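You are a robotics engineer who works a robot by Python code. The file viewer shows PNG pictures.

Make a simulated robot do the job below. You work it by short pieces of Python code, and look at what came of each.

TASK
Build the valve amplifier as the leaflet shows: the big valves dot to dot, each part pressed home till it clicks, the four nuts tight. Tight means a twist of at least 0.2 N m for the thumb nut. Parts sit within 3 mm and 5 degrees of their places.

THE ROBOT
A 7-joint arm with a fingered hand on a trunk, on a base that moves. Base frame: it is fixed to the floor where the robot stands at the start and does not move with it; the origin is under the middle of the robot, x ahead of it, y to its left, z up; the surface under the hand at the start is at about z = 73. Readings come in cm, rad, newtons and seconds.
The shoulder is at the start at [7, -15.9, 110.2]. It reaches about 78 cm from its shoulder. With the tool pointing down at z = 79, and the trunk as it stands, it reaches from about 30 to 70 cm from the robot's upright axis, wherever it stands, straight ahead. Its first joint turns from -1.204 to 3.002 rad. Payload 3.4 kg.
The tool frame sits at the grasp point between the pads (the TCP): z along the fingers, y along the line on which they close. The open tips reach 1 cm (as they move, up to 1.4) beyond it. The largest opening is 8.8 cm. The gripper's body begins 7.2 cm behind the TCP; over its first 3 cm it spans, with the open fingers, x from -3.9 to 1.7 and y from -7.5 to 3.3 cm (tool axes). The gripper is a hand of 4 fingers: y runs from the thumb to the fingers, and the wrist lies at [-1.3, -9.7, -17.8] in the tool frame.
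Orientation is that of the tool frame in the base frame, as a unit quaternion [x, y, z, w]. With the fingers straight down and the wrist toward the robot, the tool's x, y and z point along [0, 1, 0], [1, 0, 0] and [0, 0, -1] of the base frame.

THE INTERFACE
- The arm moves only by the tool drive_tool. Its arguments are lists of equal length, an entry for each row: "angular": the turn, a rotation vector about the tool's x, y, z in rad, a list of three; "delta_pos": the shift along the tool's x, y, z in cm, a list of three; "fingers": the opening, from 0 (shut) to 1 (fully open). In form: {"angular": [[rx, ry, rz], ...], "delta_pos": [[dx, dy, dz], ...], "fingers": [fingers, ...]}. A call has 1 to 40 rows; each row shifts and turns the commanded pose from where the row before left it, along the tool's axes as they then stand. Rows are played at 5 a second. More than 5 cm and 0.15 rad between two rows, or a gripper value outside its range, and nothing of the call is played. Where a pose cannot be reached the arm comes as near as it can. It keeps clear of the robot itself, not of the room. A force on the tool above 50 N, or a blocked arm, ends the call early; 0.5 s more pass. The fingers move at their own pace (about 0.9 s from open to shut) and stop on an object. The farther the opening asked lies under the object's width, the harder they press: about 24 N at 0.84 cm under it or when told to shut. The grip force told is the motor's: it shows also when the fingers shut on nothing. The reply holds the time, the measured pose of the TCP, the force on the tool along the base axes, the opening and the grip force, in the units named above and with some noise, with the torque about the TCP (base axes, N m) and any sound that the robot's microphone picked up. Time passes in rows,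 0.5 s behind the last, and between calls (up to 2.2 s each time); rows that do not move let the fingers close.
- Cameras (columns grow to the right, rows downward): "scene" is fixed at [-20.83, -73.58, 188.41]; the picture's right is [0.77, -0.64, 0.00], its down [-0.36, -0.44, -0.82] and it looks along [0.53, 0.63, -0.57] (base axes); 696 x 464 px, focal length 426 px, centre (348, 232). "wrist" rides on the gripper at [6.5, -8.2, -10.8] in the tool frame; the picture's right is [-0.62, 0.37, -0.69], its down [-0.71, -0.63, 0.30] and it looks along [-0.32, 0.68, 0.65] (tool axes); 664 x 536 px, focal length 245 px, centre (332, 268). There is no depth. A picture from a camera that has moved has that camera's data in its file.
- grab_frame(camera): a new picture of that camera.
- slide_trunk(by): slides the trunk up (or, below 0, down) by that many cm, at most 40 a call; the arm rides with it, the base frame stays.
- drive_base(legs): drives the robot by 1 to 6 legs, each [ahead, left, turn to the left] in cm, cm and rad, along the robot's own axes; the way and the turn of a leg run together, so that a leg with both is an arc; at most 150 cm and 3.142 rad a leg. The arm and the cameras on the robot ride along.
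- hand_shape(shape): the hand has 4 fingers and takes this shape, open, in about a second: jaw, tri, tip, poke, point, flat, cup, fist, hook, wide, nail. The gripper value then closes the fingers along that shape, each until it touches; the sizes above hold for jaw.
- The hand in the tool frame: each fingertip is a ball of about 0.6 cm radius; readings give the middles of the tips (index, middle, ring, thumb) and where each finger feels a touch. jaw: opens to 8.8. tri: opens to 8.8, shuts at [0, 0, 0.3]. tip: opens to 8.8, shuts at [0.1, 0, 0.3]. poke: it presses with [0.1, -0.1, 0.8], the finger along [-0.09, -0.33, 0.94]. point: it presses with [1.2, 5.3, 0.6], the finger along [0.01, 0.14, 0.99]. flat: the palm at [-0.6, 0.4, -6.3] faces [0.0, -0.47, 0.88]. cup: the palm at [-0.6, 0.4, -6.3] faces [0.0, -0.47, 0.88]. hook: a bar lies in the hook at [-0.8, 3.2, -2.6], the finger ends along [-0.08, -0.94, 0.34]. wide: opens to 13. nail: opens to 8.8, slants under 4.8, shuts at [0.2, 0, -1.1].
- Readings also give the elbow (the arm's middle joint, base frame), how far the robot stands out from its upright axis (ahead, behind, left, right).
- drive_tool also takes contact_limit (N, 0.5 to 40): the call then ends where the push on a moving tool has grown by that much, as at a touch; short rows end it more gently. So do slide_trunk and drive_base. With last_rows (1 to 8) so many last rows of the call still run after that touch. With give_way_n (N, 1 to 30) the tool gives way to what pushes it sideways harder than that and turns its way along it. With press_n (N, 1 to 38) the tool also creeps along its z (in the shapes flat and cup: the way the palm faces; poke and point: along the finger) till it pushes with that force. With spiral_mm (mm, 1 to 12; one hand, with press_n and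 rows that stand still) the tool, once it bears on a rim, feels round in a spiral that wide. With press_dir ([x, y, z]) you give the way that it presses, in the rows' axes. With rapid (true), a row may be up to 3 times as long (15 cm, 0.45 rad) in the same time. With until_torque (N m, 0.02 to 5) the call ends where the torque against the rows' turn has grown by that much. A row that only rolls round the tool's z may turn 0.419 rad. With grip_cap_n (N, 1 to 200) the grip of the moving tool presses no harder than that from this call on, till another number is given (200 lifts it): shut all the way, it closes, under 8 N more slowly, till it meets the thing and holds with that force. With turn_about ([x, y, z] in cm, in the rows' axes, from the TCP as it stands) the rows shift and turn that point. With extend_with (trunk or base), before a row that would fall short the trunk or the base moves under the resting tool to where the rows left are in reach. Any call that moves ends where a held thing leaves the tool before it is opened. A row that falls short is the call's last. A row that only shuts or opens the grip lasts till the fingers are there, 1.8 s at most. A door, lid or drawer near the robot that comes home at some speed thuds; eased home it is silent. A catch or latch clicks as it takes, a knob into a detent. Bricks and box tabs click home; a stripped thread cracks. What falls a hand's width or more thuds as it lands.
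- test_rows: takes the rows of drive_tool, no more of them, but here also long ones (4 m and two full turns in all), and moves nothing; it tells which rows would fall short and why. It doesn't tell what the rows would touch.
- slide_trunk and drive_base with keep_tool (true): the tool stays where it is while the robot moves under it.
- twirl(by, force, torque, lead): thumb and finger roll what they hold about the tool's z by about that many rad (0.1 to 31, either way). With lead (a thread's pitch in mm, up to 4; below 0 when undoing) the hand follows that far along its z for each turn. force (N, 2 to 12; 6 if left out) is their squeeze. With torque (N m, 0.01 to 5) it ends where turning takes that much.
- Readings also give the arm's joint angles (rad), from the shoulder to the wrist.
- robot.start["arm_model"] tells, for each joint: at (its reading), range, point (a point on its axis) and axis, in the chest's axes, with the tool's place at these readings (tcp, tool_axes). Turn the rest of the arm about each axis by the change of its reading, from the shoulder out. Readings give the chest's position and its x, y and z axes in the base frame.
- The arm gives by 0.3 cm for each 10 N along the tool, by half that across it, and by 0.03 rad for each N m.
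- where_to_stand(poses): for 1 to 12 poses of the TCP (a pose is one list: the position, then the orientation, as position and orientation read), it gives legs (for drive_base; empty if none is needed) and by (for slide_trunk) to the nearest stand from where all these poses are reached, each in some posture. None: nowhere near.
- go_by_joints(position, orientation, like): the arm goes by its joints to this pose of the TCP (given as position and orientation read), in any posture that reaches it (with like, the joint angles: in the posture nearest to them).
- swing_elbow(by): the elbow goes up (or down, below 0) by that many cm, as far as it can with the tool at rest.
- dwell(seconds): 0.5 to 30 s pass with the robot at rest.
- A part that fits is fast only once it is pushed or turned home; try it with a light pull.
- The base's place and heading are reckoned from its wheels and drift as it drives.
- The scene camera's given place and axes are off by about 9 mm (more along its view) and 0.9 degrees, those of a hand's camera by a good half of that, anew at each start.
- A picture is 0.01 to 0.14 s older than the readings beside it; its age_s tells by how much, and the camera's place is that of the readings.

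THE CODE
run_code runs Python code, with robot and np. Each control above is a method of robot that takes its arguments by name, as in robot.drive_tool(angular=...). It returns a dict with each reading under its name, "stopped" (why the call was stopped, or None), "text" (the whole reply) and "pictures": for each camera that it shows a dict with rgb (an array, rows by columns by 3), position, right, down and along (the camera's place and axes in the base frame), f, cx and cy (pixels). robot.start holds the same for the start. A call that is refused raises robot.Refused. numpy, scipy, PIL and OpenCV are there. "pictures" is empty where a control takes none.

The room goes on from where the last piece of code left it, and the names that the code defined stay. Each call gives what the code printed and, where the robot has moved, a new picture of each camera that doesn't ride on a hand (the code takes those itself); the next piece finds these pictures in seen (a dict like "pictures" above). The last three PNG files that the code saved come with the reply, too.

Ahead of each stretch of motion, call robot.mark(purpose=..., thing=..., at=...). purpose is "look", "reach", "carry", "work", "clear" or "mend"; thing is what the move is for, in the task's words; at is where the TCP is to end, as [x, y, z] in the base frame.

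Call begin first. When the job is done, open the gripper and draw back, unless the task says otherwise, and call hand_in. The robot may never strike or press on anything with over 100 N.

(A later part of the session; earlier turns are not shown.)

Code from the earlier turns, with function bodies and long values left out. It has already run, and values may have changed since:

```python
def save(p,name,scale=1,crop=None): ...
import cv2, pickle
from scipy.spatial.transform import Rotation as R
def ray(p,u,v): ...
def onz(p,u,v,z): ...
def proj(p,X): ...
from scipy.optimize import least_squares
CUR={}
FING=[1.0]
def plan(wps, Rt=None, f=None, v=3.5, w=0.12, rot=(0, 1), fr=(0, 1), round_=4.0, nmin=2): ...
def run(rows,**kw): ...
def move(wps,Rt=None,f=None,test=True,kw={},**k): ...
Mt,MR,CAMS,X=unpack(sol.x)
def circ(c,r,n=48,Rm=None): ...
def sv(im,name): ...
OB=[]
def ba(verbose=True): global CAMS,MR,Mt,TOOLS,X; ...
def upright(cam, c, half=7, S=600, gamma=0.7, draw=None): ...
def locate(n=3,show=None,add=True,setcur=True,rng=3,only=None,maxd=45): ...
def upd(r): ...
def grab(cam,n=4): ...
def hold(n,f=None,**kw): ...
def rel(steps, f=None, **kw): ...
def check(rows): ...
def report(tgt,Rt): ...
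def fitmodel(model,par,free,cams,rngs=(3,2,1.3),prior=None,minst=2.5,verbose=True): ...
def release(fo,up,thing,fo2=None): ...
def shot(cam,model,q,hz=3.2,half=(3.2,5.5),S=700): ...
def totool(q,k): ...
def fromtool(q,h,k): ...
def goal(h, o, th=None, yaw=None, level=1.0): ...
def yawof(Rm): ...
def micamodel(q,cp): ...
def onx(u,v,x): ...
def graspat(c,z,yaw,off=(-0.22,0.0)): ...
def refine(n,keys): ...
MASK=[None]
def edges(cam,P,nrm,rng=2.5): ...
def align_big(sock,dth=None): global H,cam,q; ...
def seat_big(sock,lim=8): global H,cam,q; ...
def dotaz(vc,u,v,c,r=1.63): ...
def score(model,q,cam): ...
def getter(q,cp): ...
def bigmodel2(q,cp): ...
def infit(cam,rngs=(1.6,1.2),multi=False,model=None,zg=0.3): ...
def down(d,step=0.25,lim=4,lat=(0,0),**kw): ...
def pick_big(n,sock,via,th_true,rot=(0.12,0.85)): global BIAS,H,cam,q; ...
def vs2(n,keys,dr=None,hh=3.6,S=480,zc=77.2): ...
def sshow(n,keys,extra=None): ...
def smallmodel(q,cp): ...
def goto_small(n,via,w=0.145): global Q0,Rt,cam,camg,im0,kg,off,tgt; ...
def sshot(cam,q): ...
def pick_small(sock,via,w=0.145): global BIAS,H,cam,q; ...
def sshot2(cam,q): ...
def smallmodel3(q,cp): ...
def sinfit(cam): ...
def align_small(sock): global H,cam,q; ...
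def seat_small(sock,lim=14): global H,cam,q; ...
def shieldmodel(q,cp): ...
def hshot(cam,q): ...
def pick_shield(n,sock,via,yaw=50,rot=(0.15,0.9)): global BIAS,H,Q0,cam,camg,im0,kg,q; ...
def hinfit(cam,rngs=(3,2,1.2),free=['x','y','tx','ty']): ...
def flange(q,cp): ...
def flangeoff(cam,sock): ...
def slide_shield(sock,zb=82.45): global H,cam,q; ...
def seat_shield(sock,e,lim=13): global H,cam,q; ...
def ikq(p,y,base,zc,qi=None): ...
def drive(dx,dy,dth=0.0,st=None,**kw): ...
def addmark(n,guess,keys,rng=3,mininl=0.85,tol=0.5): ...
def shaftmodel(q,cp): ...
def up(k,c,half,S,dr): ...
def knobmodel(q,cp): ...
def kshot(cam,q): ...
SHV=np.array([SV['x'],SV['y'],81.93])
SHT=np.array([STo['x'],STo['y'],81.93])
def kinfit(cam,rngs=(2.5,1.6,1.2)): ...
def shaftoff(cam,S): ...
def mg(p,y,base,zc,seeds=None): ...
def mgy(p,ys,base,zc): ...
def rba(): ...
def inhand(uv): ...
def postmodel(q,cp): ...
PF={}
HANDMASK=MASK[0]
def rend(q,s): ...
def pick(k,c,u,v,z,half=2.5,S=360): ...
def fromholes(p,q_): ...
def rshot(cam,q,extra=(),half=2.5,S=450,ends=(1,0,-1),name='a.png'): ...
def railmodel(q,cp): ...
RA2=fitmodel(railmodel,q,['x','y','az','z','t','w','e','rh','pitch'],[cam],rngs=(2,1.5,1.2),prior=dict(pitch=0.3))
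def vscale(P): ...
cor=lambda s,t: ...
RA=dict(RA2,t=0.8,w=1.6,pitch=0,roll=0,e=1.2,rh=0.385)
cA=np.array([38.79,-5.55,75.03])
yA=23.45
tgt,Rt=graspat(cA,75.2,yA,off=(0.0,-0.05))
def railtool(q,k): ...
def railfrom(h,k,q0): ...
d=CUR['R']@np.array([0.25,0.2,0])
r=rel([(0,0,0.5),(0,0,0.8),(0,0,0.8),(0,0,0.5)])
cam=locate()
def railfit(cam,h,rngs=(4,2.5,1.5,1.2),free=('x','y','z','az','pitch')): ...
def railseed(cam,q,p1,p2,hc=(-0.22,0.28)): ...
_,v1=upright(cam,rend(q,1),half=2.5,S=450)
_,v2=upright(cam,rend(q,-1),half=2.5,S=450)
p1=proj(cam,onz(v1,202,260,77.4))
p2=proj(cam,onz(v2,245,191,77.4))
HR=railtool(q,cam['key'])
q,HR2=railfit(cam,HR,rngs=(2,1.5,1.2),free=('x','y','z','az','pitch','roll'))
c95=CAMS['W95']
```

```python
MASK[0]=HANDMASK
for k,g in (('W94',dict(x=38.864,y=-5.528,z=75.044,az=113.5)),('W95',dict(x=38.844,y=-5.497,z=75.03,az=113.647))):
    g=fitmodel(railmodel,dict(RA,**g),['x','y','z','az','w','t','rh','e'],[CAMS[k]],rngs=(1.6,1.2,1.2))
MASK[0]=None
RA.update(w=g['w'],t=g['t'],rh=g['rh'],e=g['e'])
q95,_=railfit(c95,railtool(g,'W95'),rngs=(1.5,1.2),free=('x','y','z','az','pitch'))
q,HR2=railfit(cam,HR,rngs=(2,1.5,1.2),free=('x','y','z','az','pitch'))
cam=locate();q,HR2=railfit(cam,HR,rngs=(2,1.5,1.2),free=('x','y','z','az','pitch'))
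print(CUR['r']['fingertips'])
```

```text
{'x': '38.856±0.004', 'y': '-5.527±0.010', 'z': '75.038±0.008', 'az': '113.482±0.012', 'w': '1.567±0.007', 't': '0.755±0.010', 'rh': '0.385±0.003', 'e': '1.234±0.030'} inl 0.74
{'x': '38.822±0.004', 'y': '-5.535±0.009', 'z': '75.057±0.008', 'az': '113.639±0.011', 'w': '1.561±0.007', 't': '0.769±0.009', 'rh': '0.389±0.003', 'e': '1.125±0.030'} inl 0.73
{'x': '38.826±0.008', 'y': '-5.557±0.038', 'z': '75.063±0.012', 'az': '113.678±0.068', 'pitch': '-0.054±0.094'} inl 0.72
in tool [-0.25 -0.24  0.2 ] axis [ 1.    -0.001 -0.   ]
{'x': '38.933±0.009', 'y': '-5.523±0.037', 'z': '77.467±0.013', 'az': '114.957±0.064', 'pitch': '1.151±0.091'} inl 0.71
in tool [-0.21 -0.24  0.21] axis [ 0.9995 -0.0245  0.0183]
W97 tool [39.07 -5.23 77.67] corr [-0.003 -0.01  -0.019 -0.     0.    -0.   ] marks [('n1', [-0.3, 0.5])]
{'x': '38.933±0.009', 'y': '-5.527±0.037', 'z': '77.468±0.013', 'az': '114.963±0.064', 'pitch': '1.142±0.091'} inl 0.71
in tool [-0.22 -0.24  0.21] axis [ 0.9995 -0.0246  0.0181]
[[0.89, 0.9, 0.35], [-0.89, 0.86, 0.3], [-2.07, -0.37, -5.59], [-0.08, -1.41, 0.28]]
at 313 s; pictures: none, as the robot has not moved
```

```python
HR=HR2
PP={n:np.array([PF[n]['x'],PF[n]['y'],93.65]) for n in PF}
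def railgoal(h,pair,ztop,pitch=0,dxy=(0,0),daz=0):
    a,b=PP['N'+pair],PP['F'+pair];c=(a+b)/2;az=np.degrees(np.arctan2(b[1]-a[1],b[0]-a[0]))+daz
    Rm=R.from_euler('ZYX',[az,pitch,0],degrees=True).as_matrix();Rt=Rm@h[1].T
    return np.r_[c[0]+dxy[0],c[1]+dxy[1],ztop]-Rt@h[0],Rt
def rowposes(rows):
    p=CUR['p'].copy();Rm=CUR['R'].copy();L=[]
    for a,d in zip(rows['angular'],rows['delta_pos']):
        p=p+Rm@d;Rm=Rm@R.from_rotvec(a).as_matrix();L.append((p.copy(),Rm.copy()))
    return L
BOX=[((31,14,74),(71.5,38,81),'chassis'),((43,16.5,80),(59,21,87.7),'shields'),((36,23,80),(66,36,91.3),'valves'),((33,21.5,80),(35,30,93.8),'nearposts'),((67.5,22,80),(69.5,30.5,93.8),'farposts'),((48,-20,74),(72,12,76.2),'holders'),((73,-5,73),(90,45,100),'leaflet'),((-25,-15,60),(20,40,140),'robot')]
def railclear(rows,h):
    best={}
    for i,(p,Rm) in enumerate(rowposes(rows)):
        P=p+Rm@h[0]+np.outer(np.linspace(-18.4,18.4,38),Rm@h[1][:,0])-[0,0,0.8]
        for lo,hi,n in BOX:
            d=np.linalg.norm(np.maximum(0,np.maximum(np.array(lo)-P,P-np.array(hi))),axis=1).min()
            if d<best.get(n,(99,))[0]: best[n]=(round(float(d),1),i)
    print(len(rows['fingers']),best)
hov,Rt=railgoal(HR,'B',95.5)
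print(hov,yawof(Rt))
rows=plan([(40.5,-5.5,84),(47,-1,96.8),(hov[0]-0.3,24,97.2),hov],Rt,None,v=3.0,w=0.11,rot=(0.0,0.72),round_=8)
railclear(rows,HR);check(rows)
```

```text
[51.41165672 28.82732875 95.71210633] -90.21786291553582
29 {'chassis': (1.4, 3), 'shields': (2.5, 7), 'valves': (3.4, 28), 'nearposts': (0.9, 28), 'farposts': (0.9, 28), 'holders': (2.6, 0), 'leaflet': (3.4, 27), 'robot': (10.8, 18)}
at 313 s; pictures: scene
```

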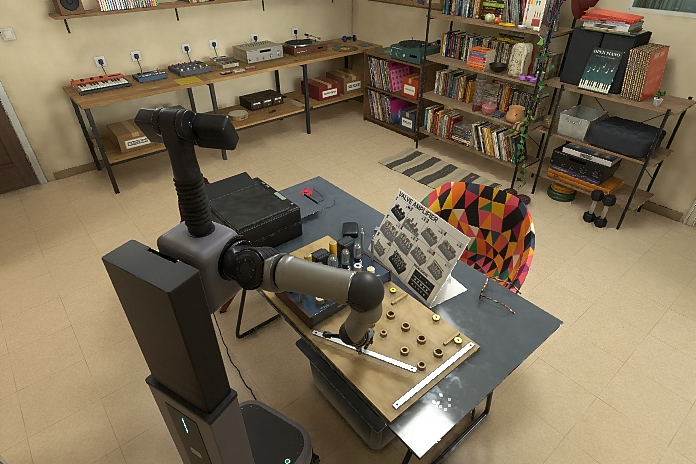

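```python
BOX.append(((37.5,16.3,80),(65.5,20.3,82.9),'knobs'))
rows=plan([(40.5,-8.5,85),(46,-5,97.2),(hov[0]-0.3,24,97.5),hov],Rt,None,v=3.0,w=0.11,rot=(0.0,0.72),round_=8)
railclear(rows,HR);check(rows)
robot.mark(purpose='carry',thing='rail',at=(hov-[0,0,3]).tolist())
r=run(rows);print(r['fingertips'])
cam=locate();report(hov,Rt)
q,HR2=railfit(cam,HR,rngs=(4,2.5,1.5,1.2))
def studs(pair): return [(circ(PP[n+pair],0.27,12),(0,255,0)) for n in 'NF']
rshot(cam,q,studs('B'),half=3.2);save(cam,'b.png',1.5)
```

```text
29 {'chassis': (2.9, 1), 'shields': (5.9, 6), 'valves': (3.4, 28), 'nearposts': (0.9, 28), 'farposts': (0.9, 28), 'holders': (2.7, 0), 'leaflet': (3.4, 27), 'robot': (10.5, 18), 'knobs': (5.7, 3)}
stopped: None | clock=320.0 position=[51.28, 28.85, 95.87] contact_force=[-0.4, -0.2, -1.5] wrist_torque=[0.0, -0.02, 0.01] width=0.45 grasp_force=20.2 joint angles=[1.972, -0.162, 0.471, 1.107, 2.327, 1.497, -0.45] yaw=-90.3 zaxis [ 0.02   0.006 -1.   ]
   > touch: [[0.69, 0.47, 0.35], [-0.88, 0.78, 0.36], -, [-0.46, -0.84, 0.39]]
   > joints allow a turn about the tool's z of: [3.84, -5.411]
[[0.81, 0.68, 0.38], [-0.81, 1.15, 0.38], [-2.07, -0.37, -5.59], [-0.65, -1.29, 0.18]]
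W98 tool [51.38 28.82 95.92] corr [ 0.071  0.003 -0.041 -0.     0.    -0.002] marks [('c1', [-0.7, -0.1]), ('c2', [0.0, -0.2]), ('d1', [0.1, 0.2]), ('d2', [0.2, 0.1]), ('n1', [0.4, 0.1])]
   err [-0.03 -0.01  0.2 ] rot err [ 0.008 -0.001 -0.003]
{'x': '50.605±0.105', 'y': '29.176±0.027', 'z': '95.866±0.039', 'az': '1.464±0.172', 'pitch': '-1.234±0.263'} inl 0.13
in tool [-0.78 -0.35  0.04] axis [ 0.9995 -0.032  -0.0026]
at 320 s; pictures: scene, a.png, b.png
```

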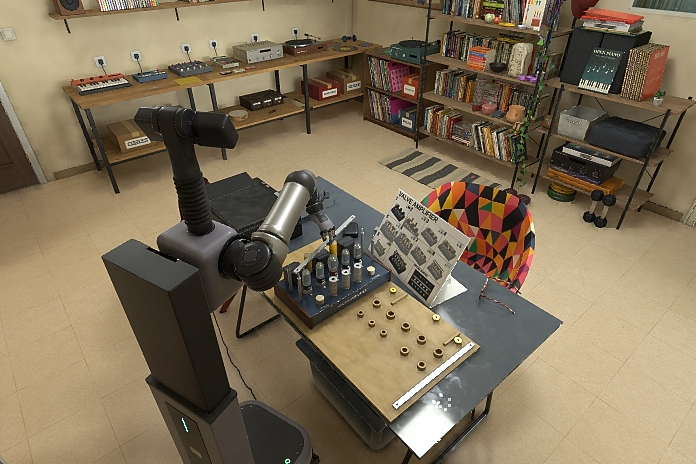

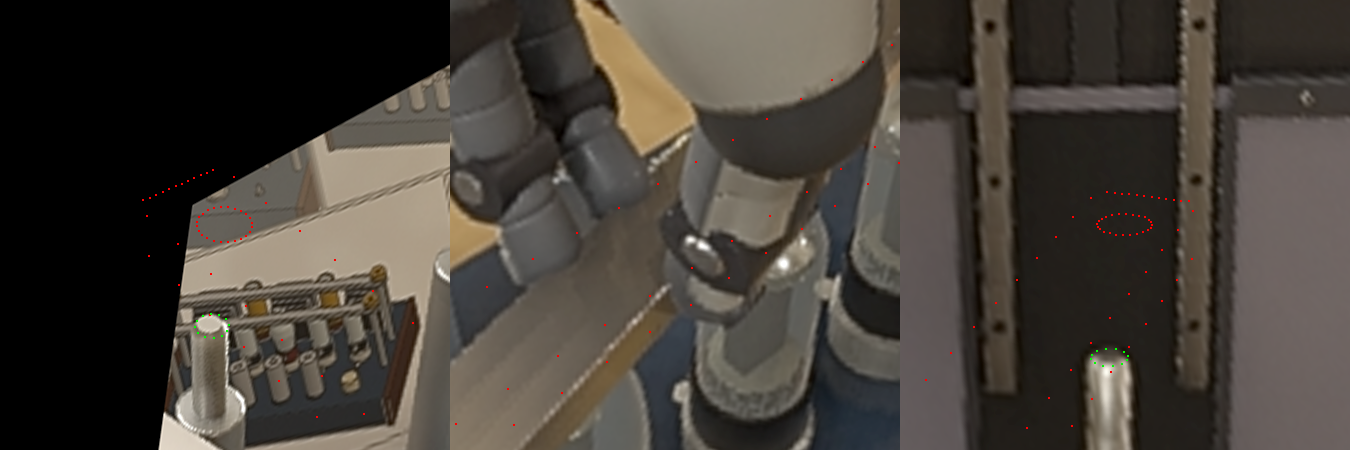

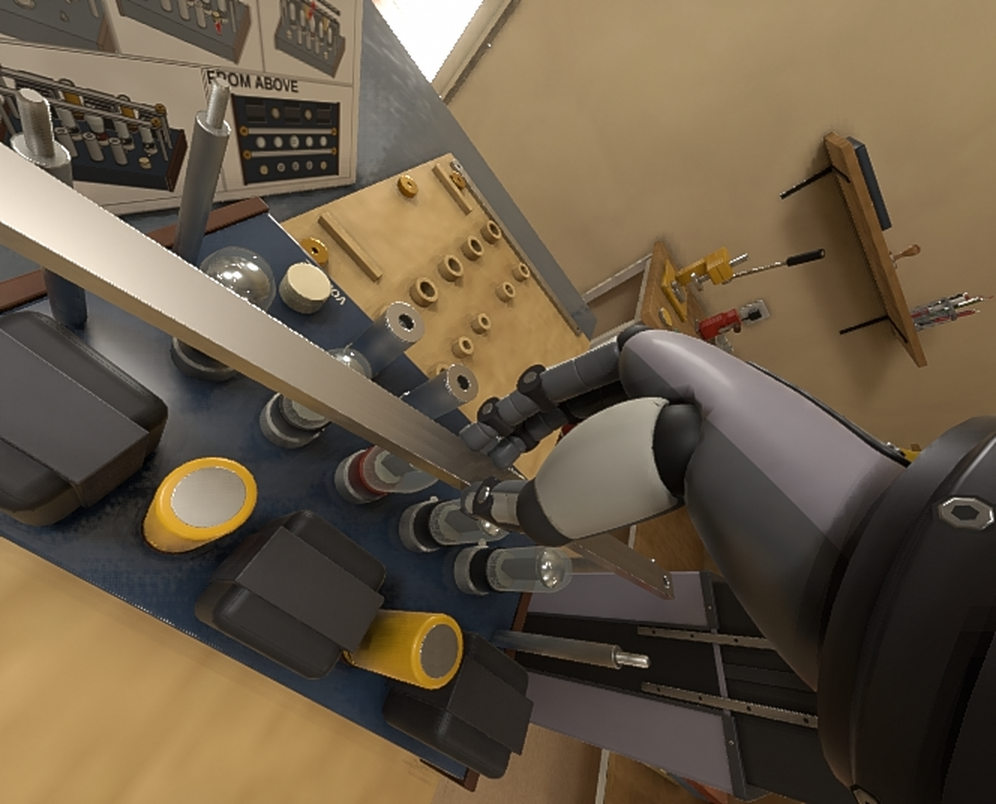

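```python
def linedist(cam,P0,dv,uv):
    a=proj(cam,P0);b=proj(cam,P0+dv);t=(b-a)/np.linalg.norm(b-a);return (uv[0]-a[0])*t[1]-(uv[1]-a[1])*t[0]
t,Rt_=TOOLS[cam['key']]
def res(x):
    g=dict(RA,x=x[0],y=x[1],z=x[2],az=x[3],pitch=x[4],roll=x[5]);h=Rt_.T@(x[:3]-t)
    Rm=R.from_euler('ZYX',x[3:],degrees=True).as_matrix();o=x[:3]
    r=list((proj(cam,rend(g,-1))-np.array([665,583])/1.5)/0.7)
    for (yy,zz),uvs in (((-0.8,0),[(0,143),(300,338)]),((0.8,0),[(0,218),(300,388)]),((0.8,-0.8),[(0,245),(300,408)])):
        for uv in uvs: r.append(linedist(cam,o+Rm@[0,yy,zz],Rm[:,0]*8,np.array(uv)/1.5)/1.5)
    return np.r_[r,(h-[-0.3,-0.1,0.21])/[0.3,0.15,0.1],x[5]/5]
s=least_squares(res,[51.2,29,95.6,17,0,0]);print(np.round(s.x,2),np.round(s.fun,1))
q=dict(RA,**dict(zip(('x','y','z','az','pitch','roll'),s.x)))
q,HR2=railfit(cam,railtool(q,cam['key']),rngs=(3,2,1.5,1.2),free=('x','y','z','az','pitch','roll'))
print(rend(q,1),rend(q,-1))
im=cv2.resize(np.clip(cam['rgb'],0,255).astype(np.uint8),None,fx=2,fy=2,interpolation=cv2.INTER_CUBIC)
for P,_ in railmodel(q,cam['position']):
    for u,v in proj(cam,P): cv2.circle(im,(int(2*u),int(2*v)),1,(255,0,0),-1)
sv(im,'a.png')
sv(upright(cam,CUR['p'],half=2.5,S=700)[0],'b.png')
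```

```text
[51.02 29.01 95.67 16.4  -3.35  7.31] [ 0.   0.   0.1  0.7 -0.5 -0.3  0.1  0.6 -0.2 -0.6  0.3  1.5]
{'x': '50.832±0.202', 'y': '28.993±0.078', 'z': '95.782±0.050', 'az': '16.826±0.104', 'pitch': '-3.713±0.199', 'roll': '2.287±0.417'} inl 0.44
in tool [-0.55 -0.17  0.12] axis [ 0.9543 -0.2953 -0.0453]
[67.23735947 33.95390747 96.89443001] [34.42694646 24.03159637 94.67023561]
at 320 s; pictures: a.png, b.png
```

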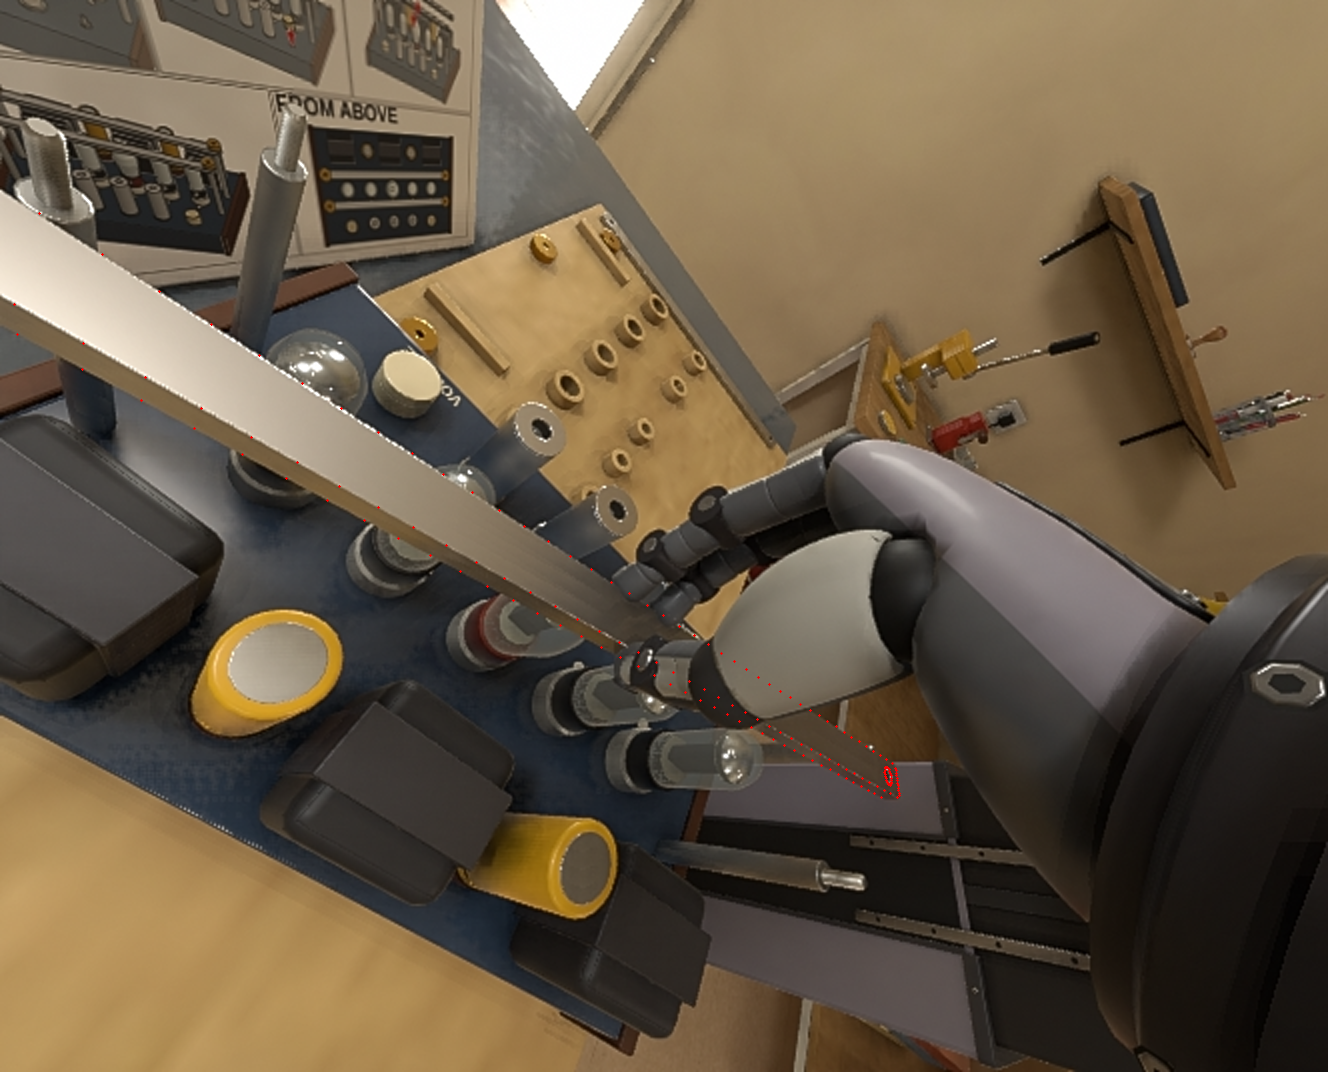

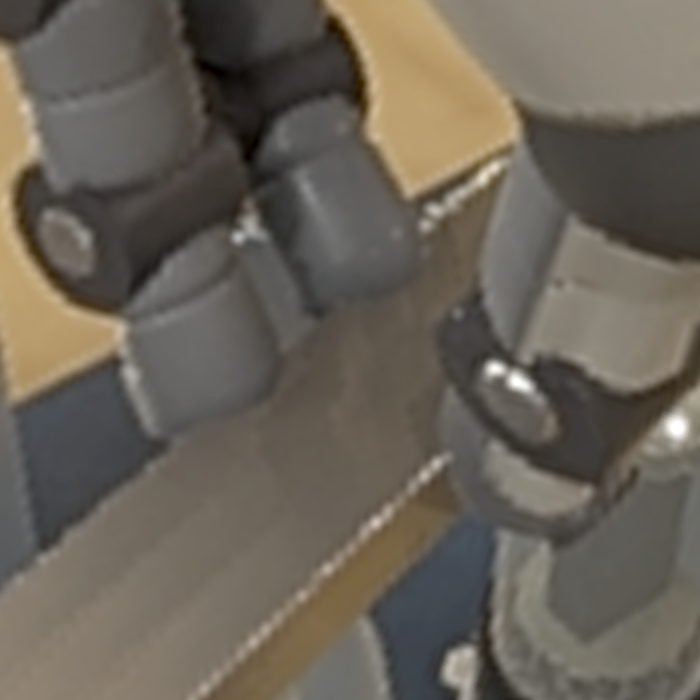

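```python
def railfit(cam,h,rngs=(4,2.5,1.5,1.2),free=('x','y','z','az','pitch','roll'),pr=None):
    MASK[0]=HANDMASK
    try: q=fitmodel(railmodel,railfrom(h,cam['key'],RA),list(free),[cam],rngs=rngs,prior=pr or dict(roll=1,x=.03,y=.05,z=.05))
    finally: MASK[0]=None
    h2=railtool(q,cam['key']);print('in tool',np.round(h2[0],2),'axis',np.round(h2[1][:,0],4),'ends',np.round(rend(q,-1),2),np.round(rend(q,1),2));return q,h2
h=(np.array([-0.5,-0.14,0.18]),HR2[1])
q,HR=railfit(cam,h,rngs=(2,1.5,1.2))
hov,Rt=railgoal(HR,'B',95.65,pitch=-1.5)
print(hov,yawof(Rt),Rt[:,2])
rows=plan([hov],Rt,None,w=0.05,nmin=7);railclear(rows,HR);check(rows)
r=run(rows);print(r['fingertips'])
cam=locate();report(hov,Rt)
q,HR2=railfit(cam,HR)
rshot(cam,q,studs('B'),half=3.2);save(cam,'b.png',1.5)
```

```text
{'x': '50.877±0.034', 'y': '29.006±0.019', 'z': '95.784±0.028', 'az': '16.790±0.048', 'pitch': '-3.663±0.085', 'roll': '2.311±0.374'} inl 0.45
in tool [-0.51 -0.18  0.12] axis [ 0.9546 -0.2947 -0.0444] ends [34.47 24.06 94.69] [67.29 33.96 96.88]
[51.63828929 28.75999454 95.77922115] -106.04270073067606 [-0.01740144 -0.04094779 -0.99900974]
9 {'chassis': (12.8, 0), 'shields': (8.6, 0), 'valves': (2.7, 0), 'nearposts': (0.0, 0), 'farposts': (1.5, 8), 'holders': (24.0, 0), 'leaflet': (3.4, 7), 'robot': (12.8, 6), 'knobs': (12.0, 0)}
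stopped: None | clock=322.3 position=[51.67, 28.64, 95.75] contact_force=[0.3, -0.1, -0.8] wrist_torque=[0.0, -0.02, 0.05] width=0.49 grasp_force=20.1 joint angles=[1.826, -0.185, 0.457, 0.815, 2.429, 1.721, -0.361] yaw=-106.0 zaxis [-0.016 -0.044 -0.999]
   > touch: [[0.83, 0.46, 0.34], [-0.56, 0.57, 0.34], -, [-0.05, -0.98, 0.3]]
   > joints allow a turn about the tool's z of: [3.491, -5.411]
[[0.89, 0.77, 0.35], [-0.59, 0.89, 0.33], [-2.07, -0.37, -5.59], [-0.03, -1.44, 0.32]]
W99 tool [51.64 28.6  95.8 ] corr [-0.027 -0.049 -0.04  -0.     0.    -0.001] marks [('c1', [-0.5, 0.2]), ('c2', [0.2, -0.3]), ('d2', [0.3, 0.3])]
   err [-0.   -0.16  0.02] rot err [-0.004 -0.     0.002]
{'x': '51.196±0.030', 'y': '28.857±0.024', 'z': '95.671±0.040', 'az': '0.728±0.091', 'pitch': '-0.994±0.140', 'roll': '-1.887±0.893'} inl 0.15
in tool [-0.49 -0.14  0.13] axis [ 0.9579 -0.2851 -0.035 ] ends [34.02 28.64 95.37] [68.37 29.08 95.97]
at 322 s; pictures: scene, a.png, b.png
```

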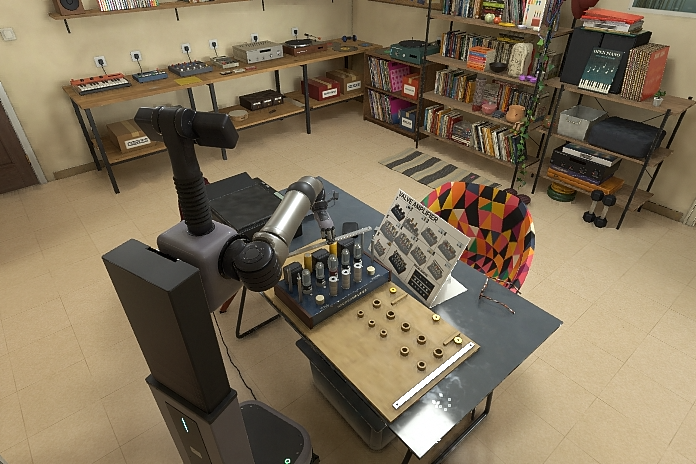

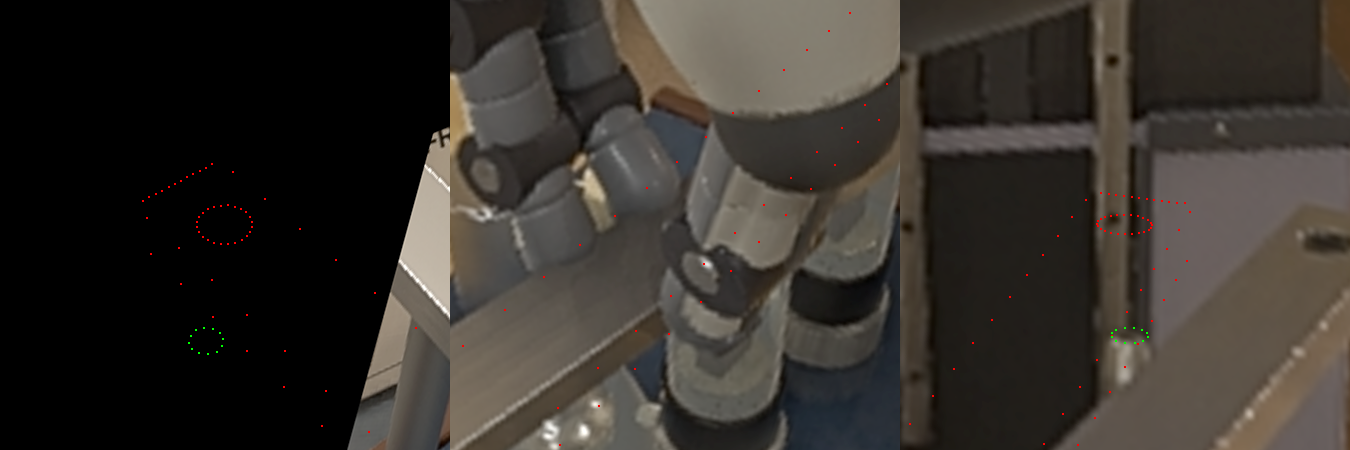

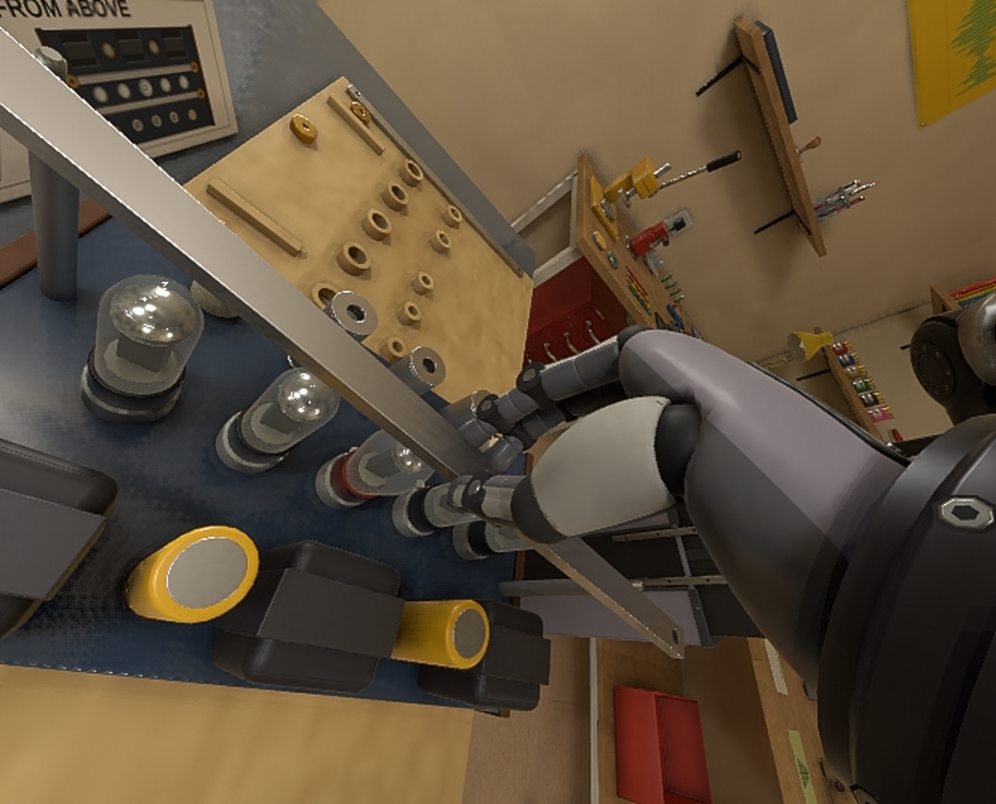

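```python
def nearhole(cam,guess,R_=25):
    pass
frames=[]
for i in range(4):
    p=robot.grab_frame(camera='wrist')
    pp=p['pictures']['wrist'] if 'pictures' in p else p
    frames.append(np.asarray(pp['rgb']))
    if i<3:
        r=upd(robot.dwell(seconds=0.6));print(r['clock'],r['fingertips'],r['width'],r['grasp_force'],r['wrist_torque'],r['contact_force'])
sv(np.vstack([np.hstack(frames[:2]),np.hstack(frames[2:])]),'a.png')
```

```text
322.9 [[0.1, 0.92, 0.39], [-0.87, 0.49, 0.16], [-2.07, -0.37, -5.59], [0.72, -1.25, 0.32]] 0.67 20.0 [-0.03, 0.01, -0.02] [1.5, 0.5, -1.1]
323.5 [[0.78, 0.33, 0.2], [-0.81, 0.33, 0.0], [-2.07, -0.37, -5.59], [0.05, -0.11, -0.07]] 0.28 0.1 [-0.01, 0.01, 0.01] [-0.2, 0.8, 0.6]
324.3 [[0.76, -0.08, 0.27], [-0.8, 0.07, 0.2], [-2.02, -0.58, -4.84], [-0.01, 0.21, 0.06]] 0.0 19.6 [-0.03, 0.01, -0.04] [0.6, 0.7, -0.4]
at 324 s; pictures: scene, a.png
```

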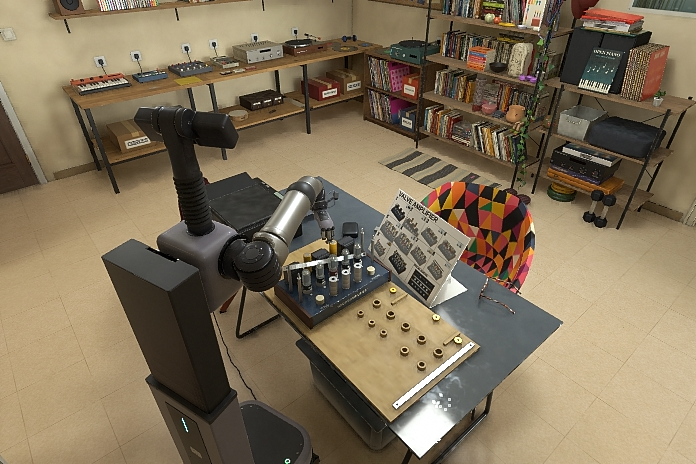

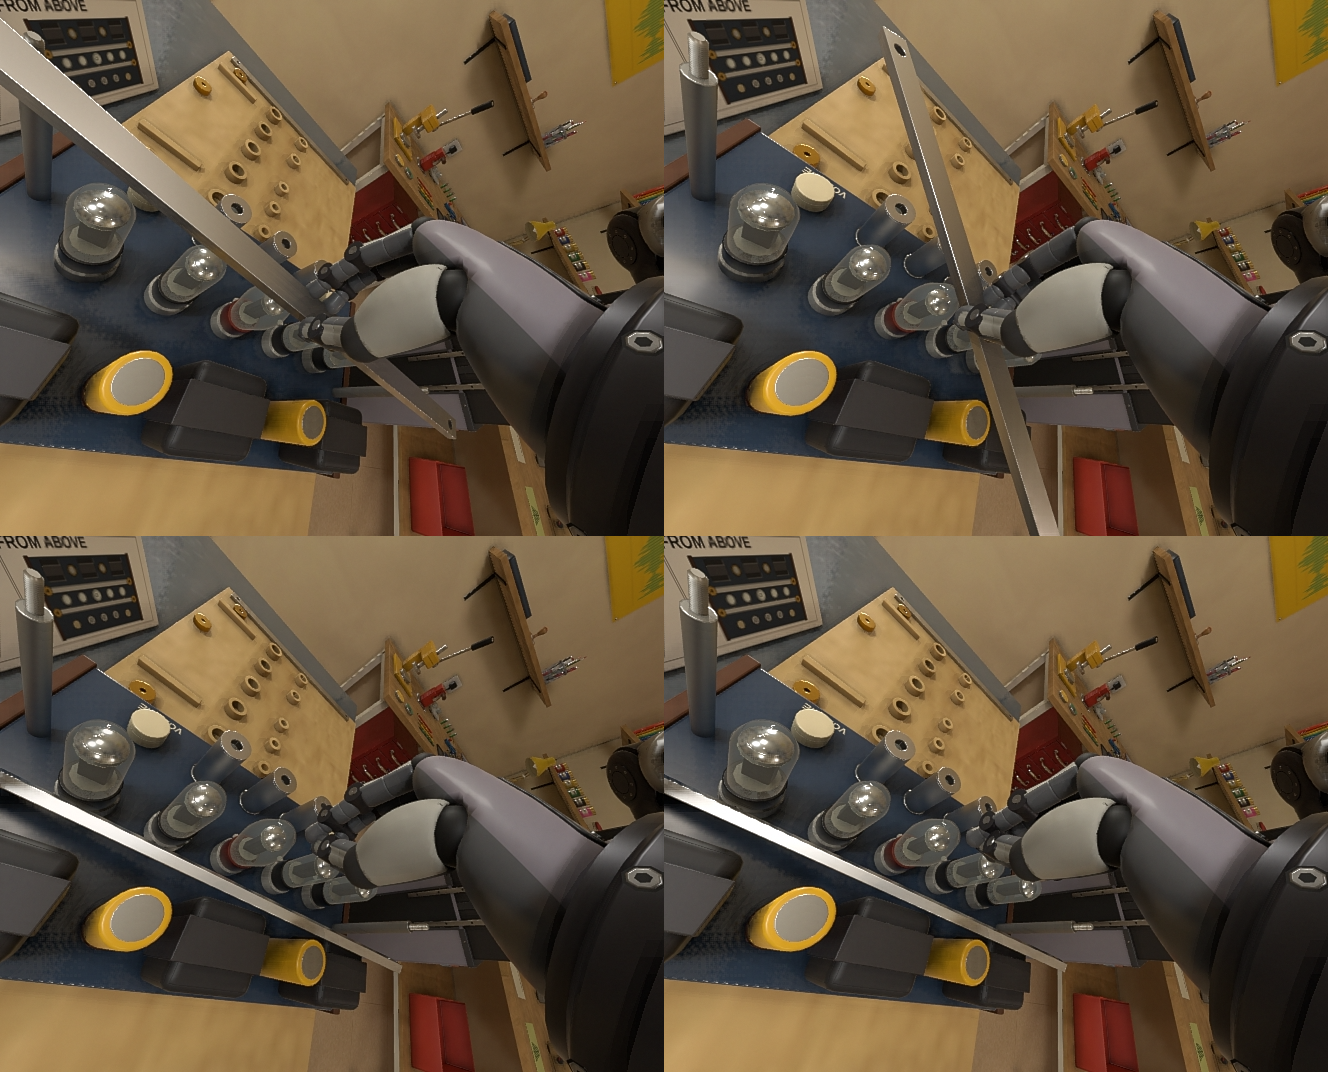

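```python
print(CUR['r']['text'])
cam=locate(n=5);save(cam,'a.png',2)
sc=grab('scene',6)
im=np.clip(np.asarray(sc['rgb']),0,255).astype(np.uint8)[215:335,265:405]
sv(cv2.resize(im,None,fx=8,fy=8,interpolation=cv2.INTER_CUBIC),'b.png')
```

```text
clock: 324.3
position: [51.62, 28.62, 95.7]
orientation: [0.99, -0.139, -0.005, 0.023]
contact_force: [0.6, 0.7, -0.4]
mean force: [0.03, -0.28, 0.02]
wrist_torque: [-0.03, 0.01, -0.04]
width: 0.0
grasp_force: 19.6
shape: tri
fingertips: [[0.76, -0.08, 0.27], [-0.8, 0.07, 0.2], [-2.02, -0.58, -4.84], [-0.01, 0.21, 0.06]]
joint angles: [1.827, -0.185, 0.457, 0.817, 2.429, 1.721, -0.361]
elbow: [35.2, 19.11, 124.68]
trunk travel left (down, up): [-82.8, 1.2]
robot x, y, heading: [0.11, 15.9, 0.356]
stands out: [66.4, 25.4, 26.5, 26.5]
chest position: [0.08, 16.18, 120.52]
chest axes: [[0.9371, 0.349, -0.001], [-0.349, 0.9371, 0.0004], [0.0011, 0.0, 1.0]]
W100 tool [51.63 28.52 95.78] corr [ 0.017 -0.088 -0.01  -0.     0.     0.   ] marks [('c1', [0.0, -2.6]), ('c2', [-0.2, 0.8]), ('n1', [0.8, -0.2])]
at 324 s; pictures: a.png, b.png
```

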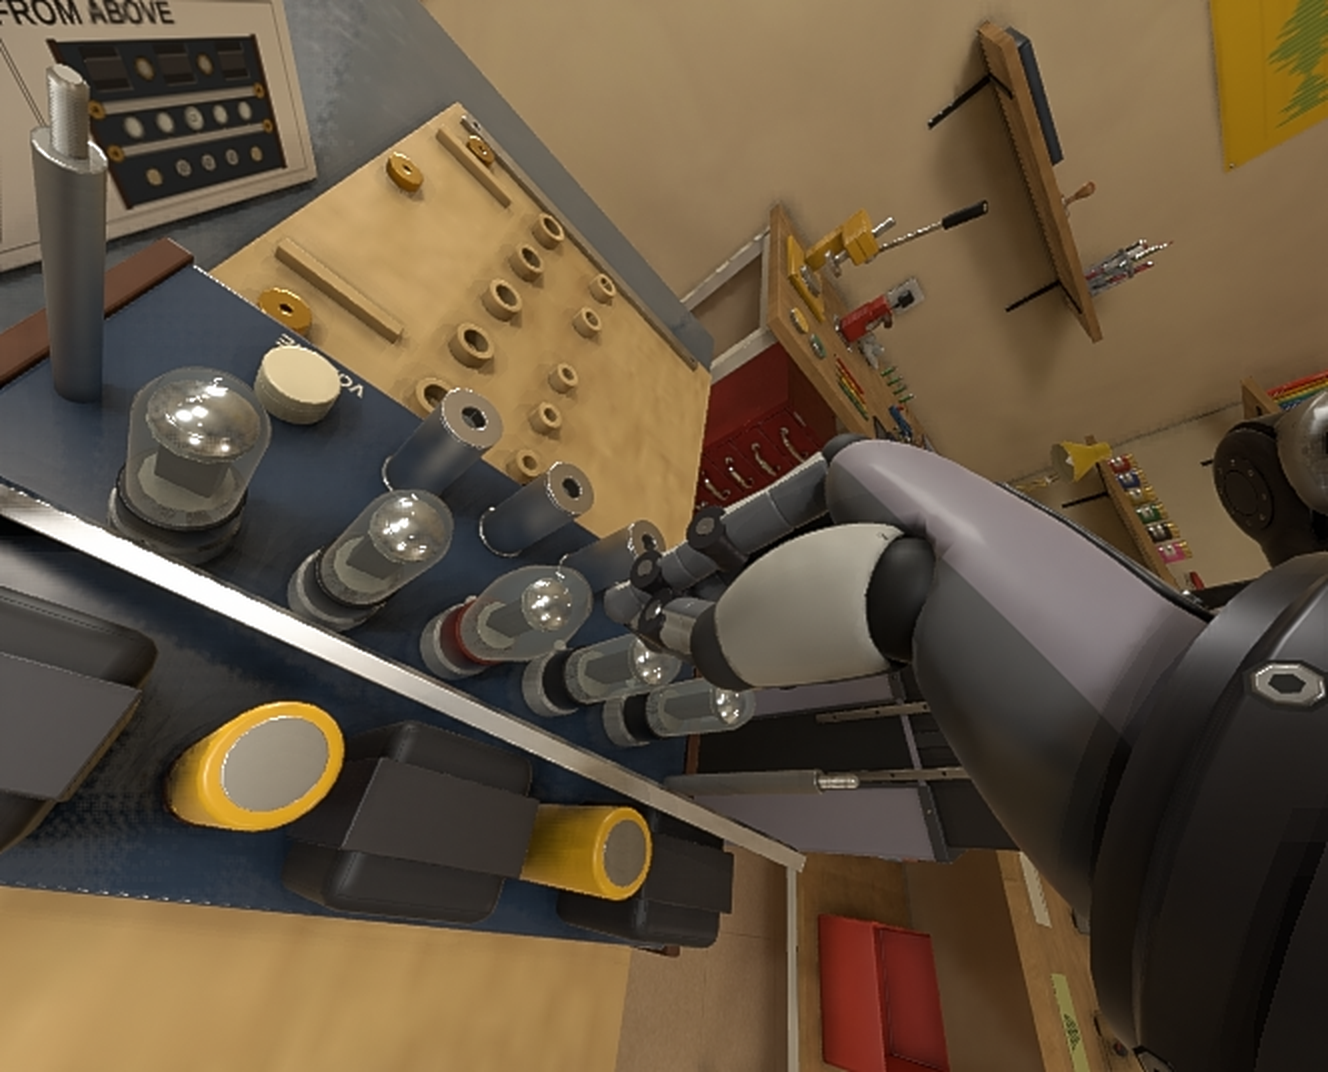

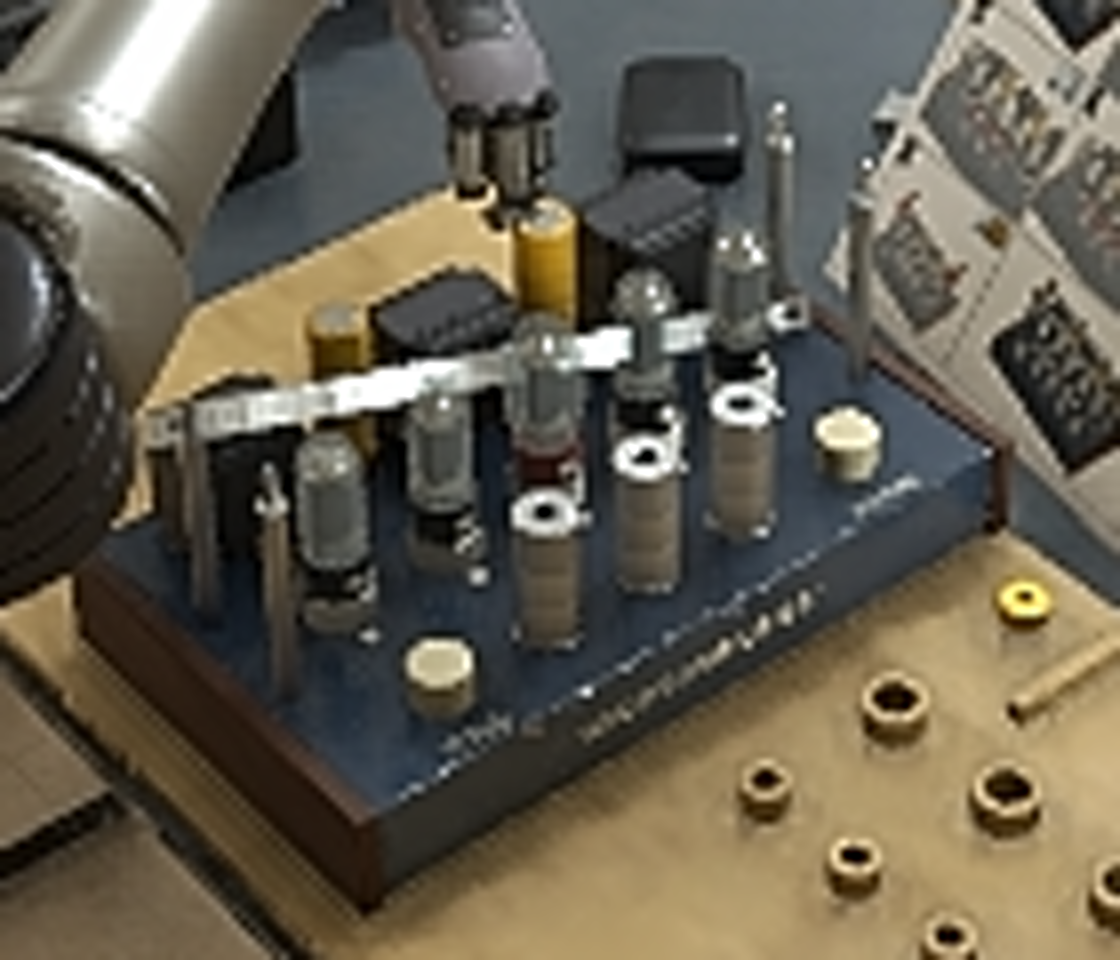

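```python
OB[:]=[o for o in OB if o[0]!='W100']
print([k for k in CAMS if not k.startswith('W')])
cam=locate(n=5,add=False,only=['c2','n1','n2','d1','d2','d3'])
# calibrate scene camera on known points
zp=lambda u,v:np.array([265+u/8,215+v/8])
KP=[(SHT+[0,0,0.8],zp(440,660)),(SHV+[0,0,0.8],zp(848,430)),(np.array([45.66,18.55,87.56]),zp(546,513)),(np.array([51.46,18.67,87.56]),zp(645,457)),(np.array([57.24,18.8,87.56]),zp(742,404)),(X['n1'],zp(1025,597)),(PP['FB'],zp(779,106)),(PP['FF'],zp(869,163)),(X['c1'],zp(335,318)),(X['c2'],zp(547,212))]
sc0=dict(sc)
def mk(x):
    c=dict(sc0);Rr=R.from_rotvec(x[3:]).as_matrix()
    c['position']=np.array(sc0['position'])+x[:3]
    for k in ('right','down','along'): c[k]=Rr@np.array(sc0[k])
    return c
s=least_squares(lambda x:np.r_[np.concatenate([(proj(mk(x),P)-uv)/0.3 for P,uv in KP]),x[:3]/1.0,x[3:]/0.02],np.zeros(6),loss='soft_l1');SC=mk(s.x);SCX=s.x;print(np.round(s.x,3),np.round(s.fun*0.3,1))
ims=[upright(cam,c,half=4,S=500)[0] for c in [(33,30,89),(50,29.5,85),(64,29,82)]]
sv(np.hstack(ims),'a.png')
```

```text
[]
W101 tool [51.62 28.56 95.8 ] corr [ 0.002 -0.044  0.015 -0.    -0.    -0.   ] marks [('c2', [-0.0, -0.1]), ('n1', [0.6, -0.4])]
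[-0.151  0.059  0.195 -0.01   0.012  0.016] [-0.1  0.2 -0.  -0.  -0.1 -0.1  0.2 -0.   0.1 -0.1  0.   0.2  0.1 -0.1 -0.4 -0.1  0.8 -0.2 -0.3  0.5 -0.   0.   0.1 -0.1  0.2  0.2]
at 324 s; pictures: a.png
```

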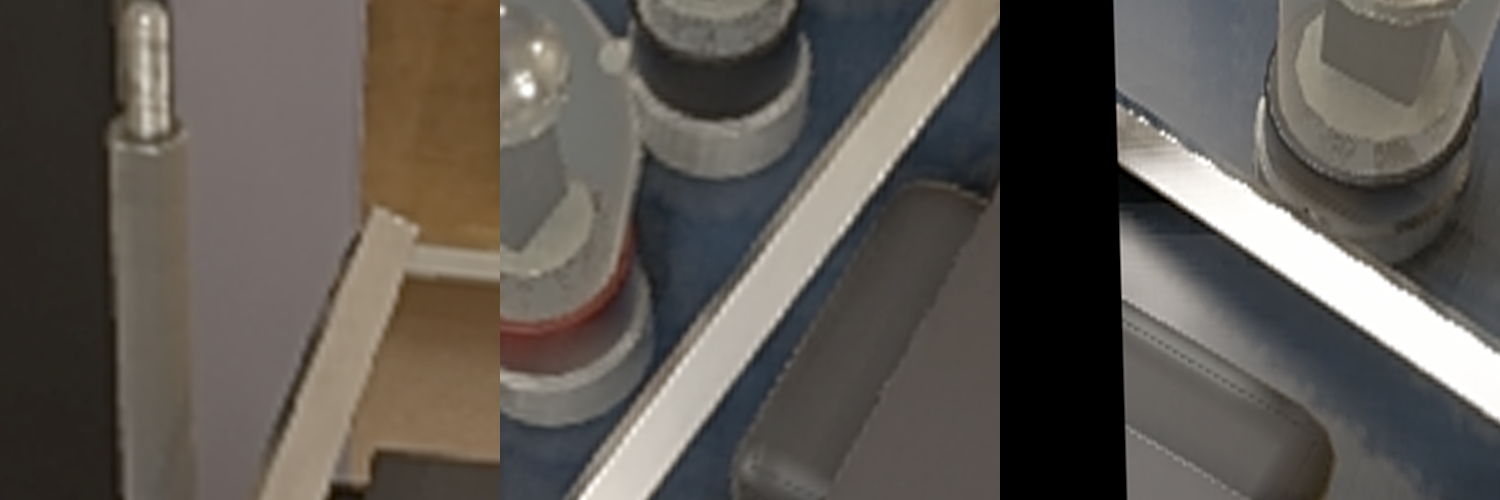

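```python
V=[upright(cam,c,half=4,S=500)[1] for c in [(33,30,89),(50,29.5,85),(64,29,82)]]
def w_(i,u,v):
    o,d=ray(V[i],u,v);return proj(cam,o+d*15)
def bR(q): return R.from_euler('ZYX',[q['az'],q['pitch'],q['roll']],degrees=True).as_matrix()
def bpt(q,a,b,n): return np.array([q['x'],q['y'],q['z']])+bR(q)@np.array([a,b,n])
KEY=('x','y','z','az','pitch','roll')
def res(x):
    q=dict(zip(KEY,x));A=bR(q)[:,0]
    r=[(proj(SC,bpt(q,-17.17,0,0.4))-zp(165,428))/0.4,(proj(SC,bpt(q,17.17,0,0.4))-zp(788,317))/0.4,
       (proj(cam,bpt(q,-18.37,0.8,0.4))-w_(0,377,207))/0.5,(proj(cam,bpt(q,-18.37,0.8,-0.4))-w_(0,418,228))/0.5]
    r.append([linedist(cam,bpt(q,0,0.8,0.4),A*5,uv)/0.7 for uv in (w_(1,85,498),w_(1,300,213),w_(2,300,205))])
    r.append([linedist(cam,bpt(q,0,0.8,-0.4),A*5,uv)/0.7 for uv in (w_(1,137,498),w_(1,350,225),w_(2,300,285))])
    r.append([linedist(cam,bpt(q,0,-0.8,0.4),A*5,uv)/1.0 for uv in (w_(1,66,498),)])
    return np.concatenate(r)
s=least_squares(res,[50,29.5,85,-4,13,65]);QF=dict(zip(KEY,s.x));print(np.round(s.x,2),np.round(s.fun,1))
def boxmodel(q,cp):
    Rm=bR(q);o=np.array([q['x'],q['y'],q['z']]);l=Rm.T@(cp-o);out=[];xs=np.linspace(-18.2,18.2,60)
    for b in (0.79,-0.79):
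        for n in (0.385,-0.385):
            if l[1]*np.sign(b)>0.8 or l[2]*np.sign(n)>0.4: out.append((o+np.c_[xs,np.full(60,b),np.full(60,n)]@Rm.T,np.tile(Rm[:,0],(60,1))))
    for s in (1,-1):
        if abs(l[2])>2:
            a=np.linspace(0,2*np.pi,20,endpoint=False)
            out.append((o+np.c_[s*17.175+0.385*np.cos(a),0.385*np.sin(a),0*a+0.385*np.sign(l[2])]@Rm.T,np.c_[-np.sin(a),np.cos(a),0*a]@Rm.T))
            out.append((o+np.c_[np.full(8,s*18.35),np.linspace(-.65,.65,8),np.full(8,0.385*np.sign(l[2]))]@Rm.T,np.tile(Rm[:,1],(8,1))))
        if abs(l[1])>2: out.append((o+np.c_[np.full(5,s*18.35),np.full(5,0.79*np.sign(l[1])),np.linspace(-.28,.28,5)]@Rm.T,np.tile(Rm[:,2],(5,1))))
    return out
MASK[0]=None
QF=fitmodel(boxmodel,QF,list(KEY),[cam,SC],rngs=(1.5,1.2),prior=dict(x=.2,y=.2,z=.2,az=.5,pitch=.5,roll=3))
for a in (-18.37,-10,0,10,18.37): print(a,np.round(bpt(QF,a,0,0),2),'low edge',np.round(bpt(QF,a,-0.8,-0.4),2))
def over(cam,model,q,sc_=2,box=None):
    im=np.clip(np.asarray(cam['rgb']),0,255).astype(np.uint8);x0,y0=0,0
    if box: x0,y0,x1,y1=box;im=im[y0:y1,x0:x1]
    im=cv2.resize(im,None,fx=sc_,fy=sc_,interpolation=cv2.INTER_CUBIC)
    for P,_ in model(q,cam['position']):
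        for u,v in proj(cam,P):
            if abs(u)<5000 and abs(v)<5000: cv2.circle(im,(int(sc_*(u-x0)),int(sc_*(v-y0))),1,(255,0,0),-1)
    return im
sv(over(cam,boxmodel,QF,3,(0,200,440,480)),'a.png');sv(over(SC,boxmodel,QF,10,(272,230,382,300)),'b.png')
```

```text
[51.19 30.08 85.47 -6.69 12.67 68.14] [ 1.5  1.7  0.4 -0.1 -0.  -0.3 -0.1  2.1  2.3  2.4 -3.3 -1.9  0.8  1.5  0.3]
{'x': '51.454±0.028', 'y': '30.100±0.005', 'z': '85.574±0.014', 'az': '-6.606±0.025', 'pitch': '13.105±0.075', 'roll': '65.938±0.213'} inl 0.69
-18.37 [33.68 32.16 89.74] low edge [33.48 32.22 88.87]
-10 [41.78 31.22 87.84] low edge [41.58 31.28 86.97]
0 [51.45 30.1  85.57] low edge [51.26 30.16 84.7 ]
10 [61.13 28.98 83.31] low edge [60.93 29.04 82.44]
18.37 [69.23 28.04 81.41] low edge [69.03 28.1  80.54]
at 324 s; pictures: a.png, b.png
```

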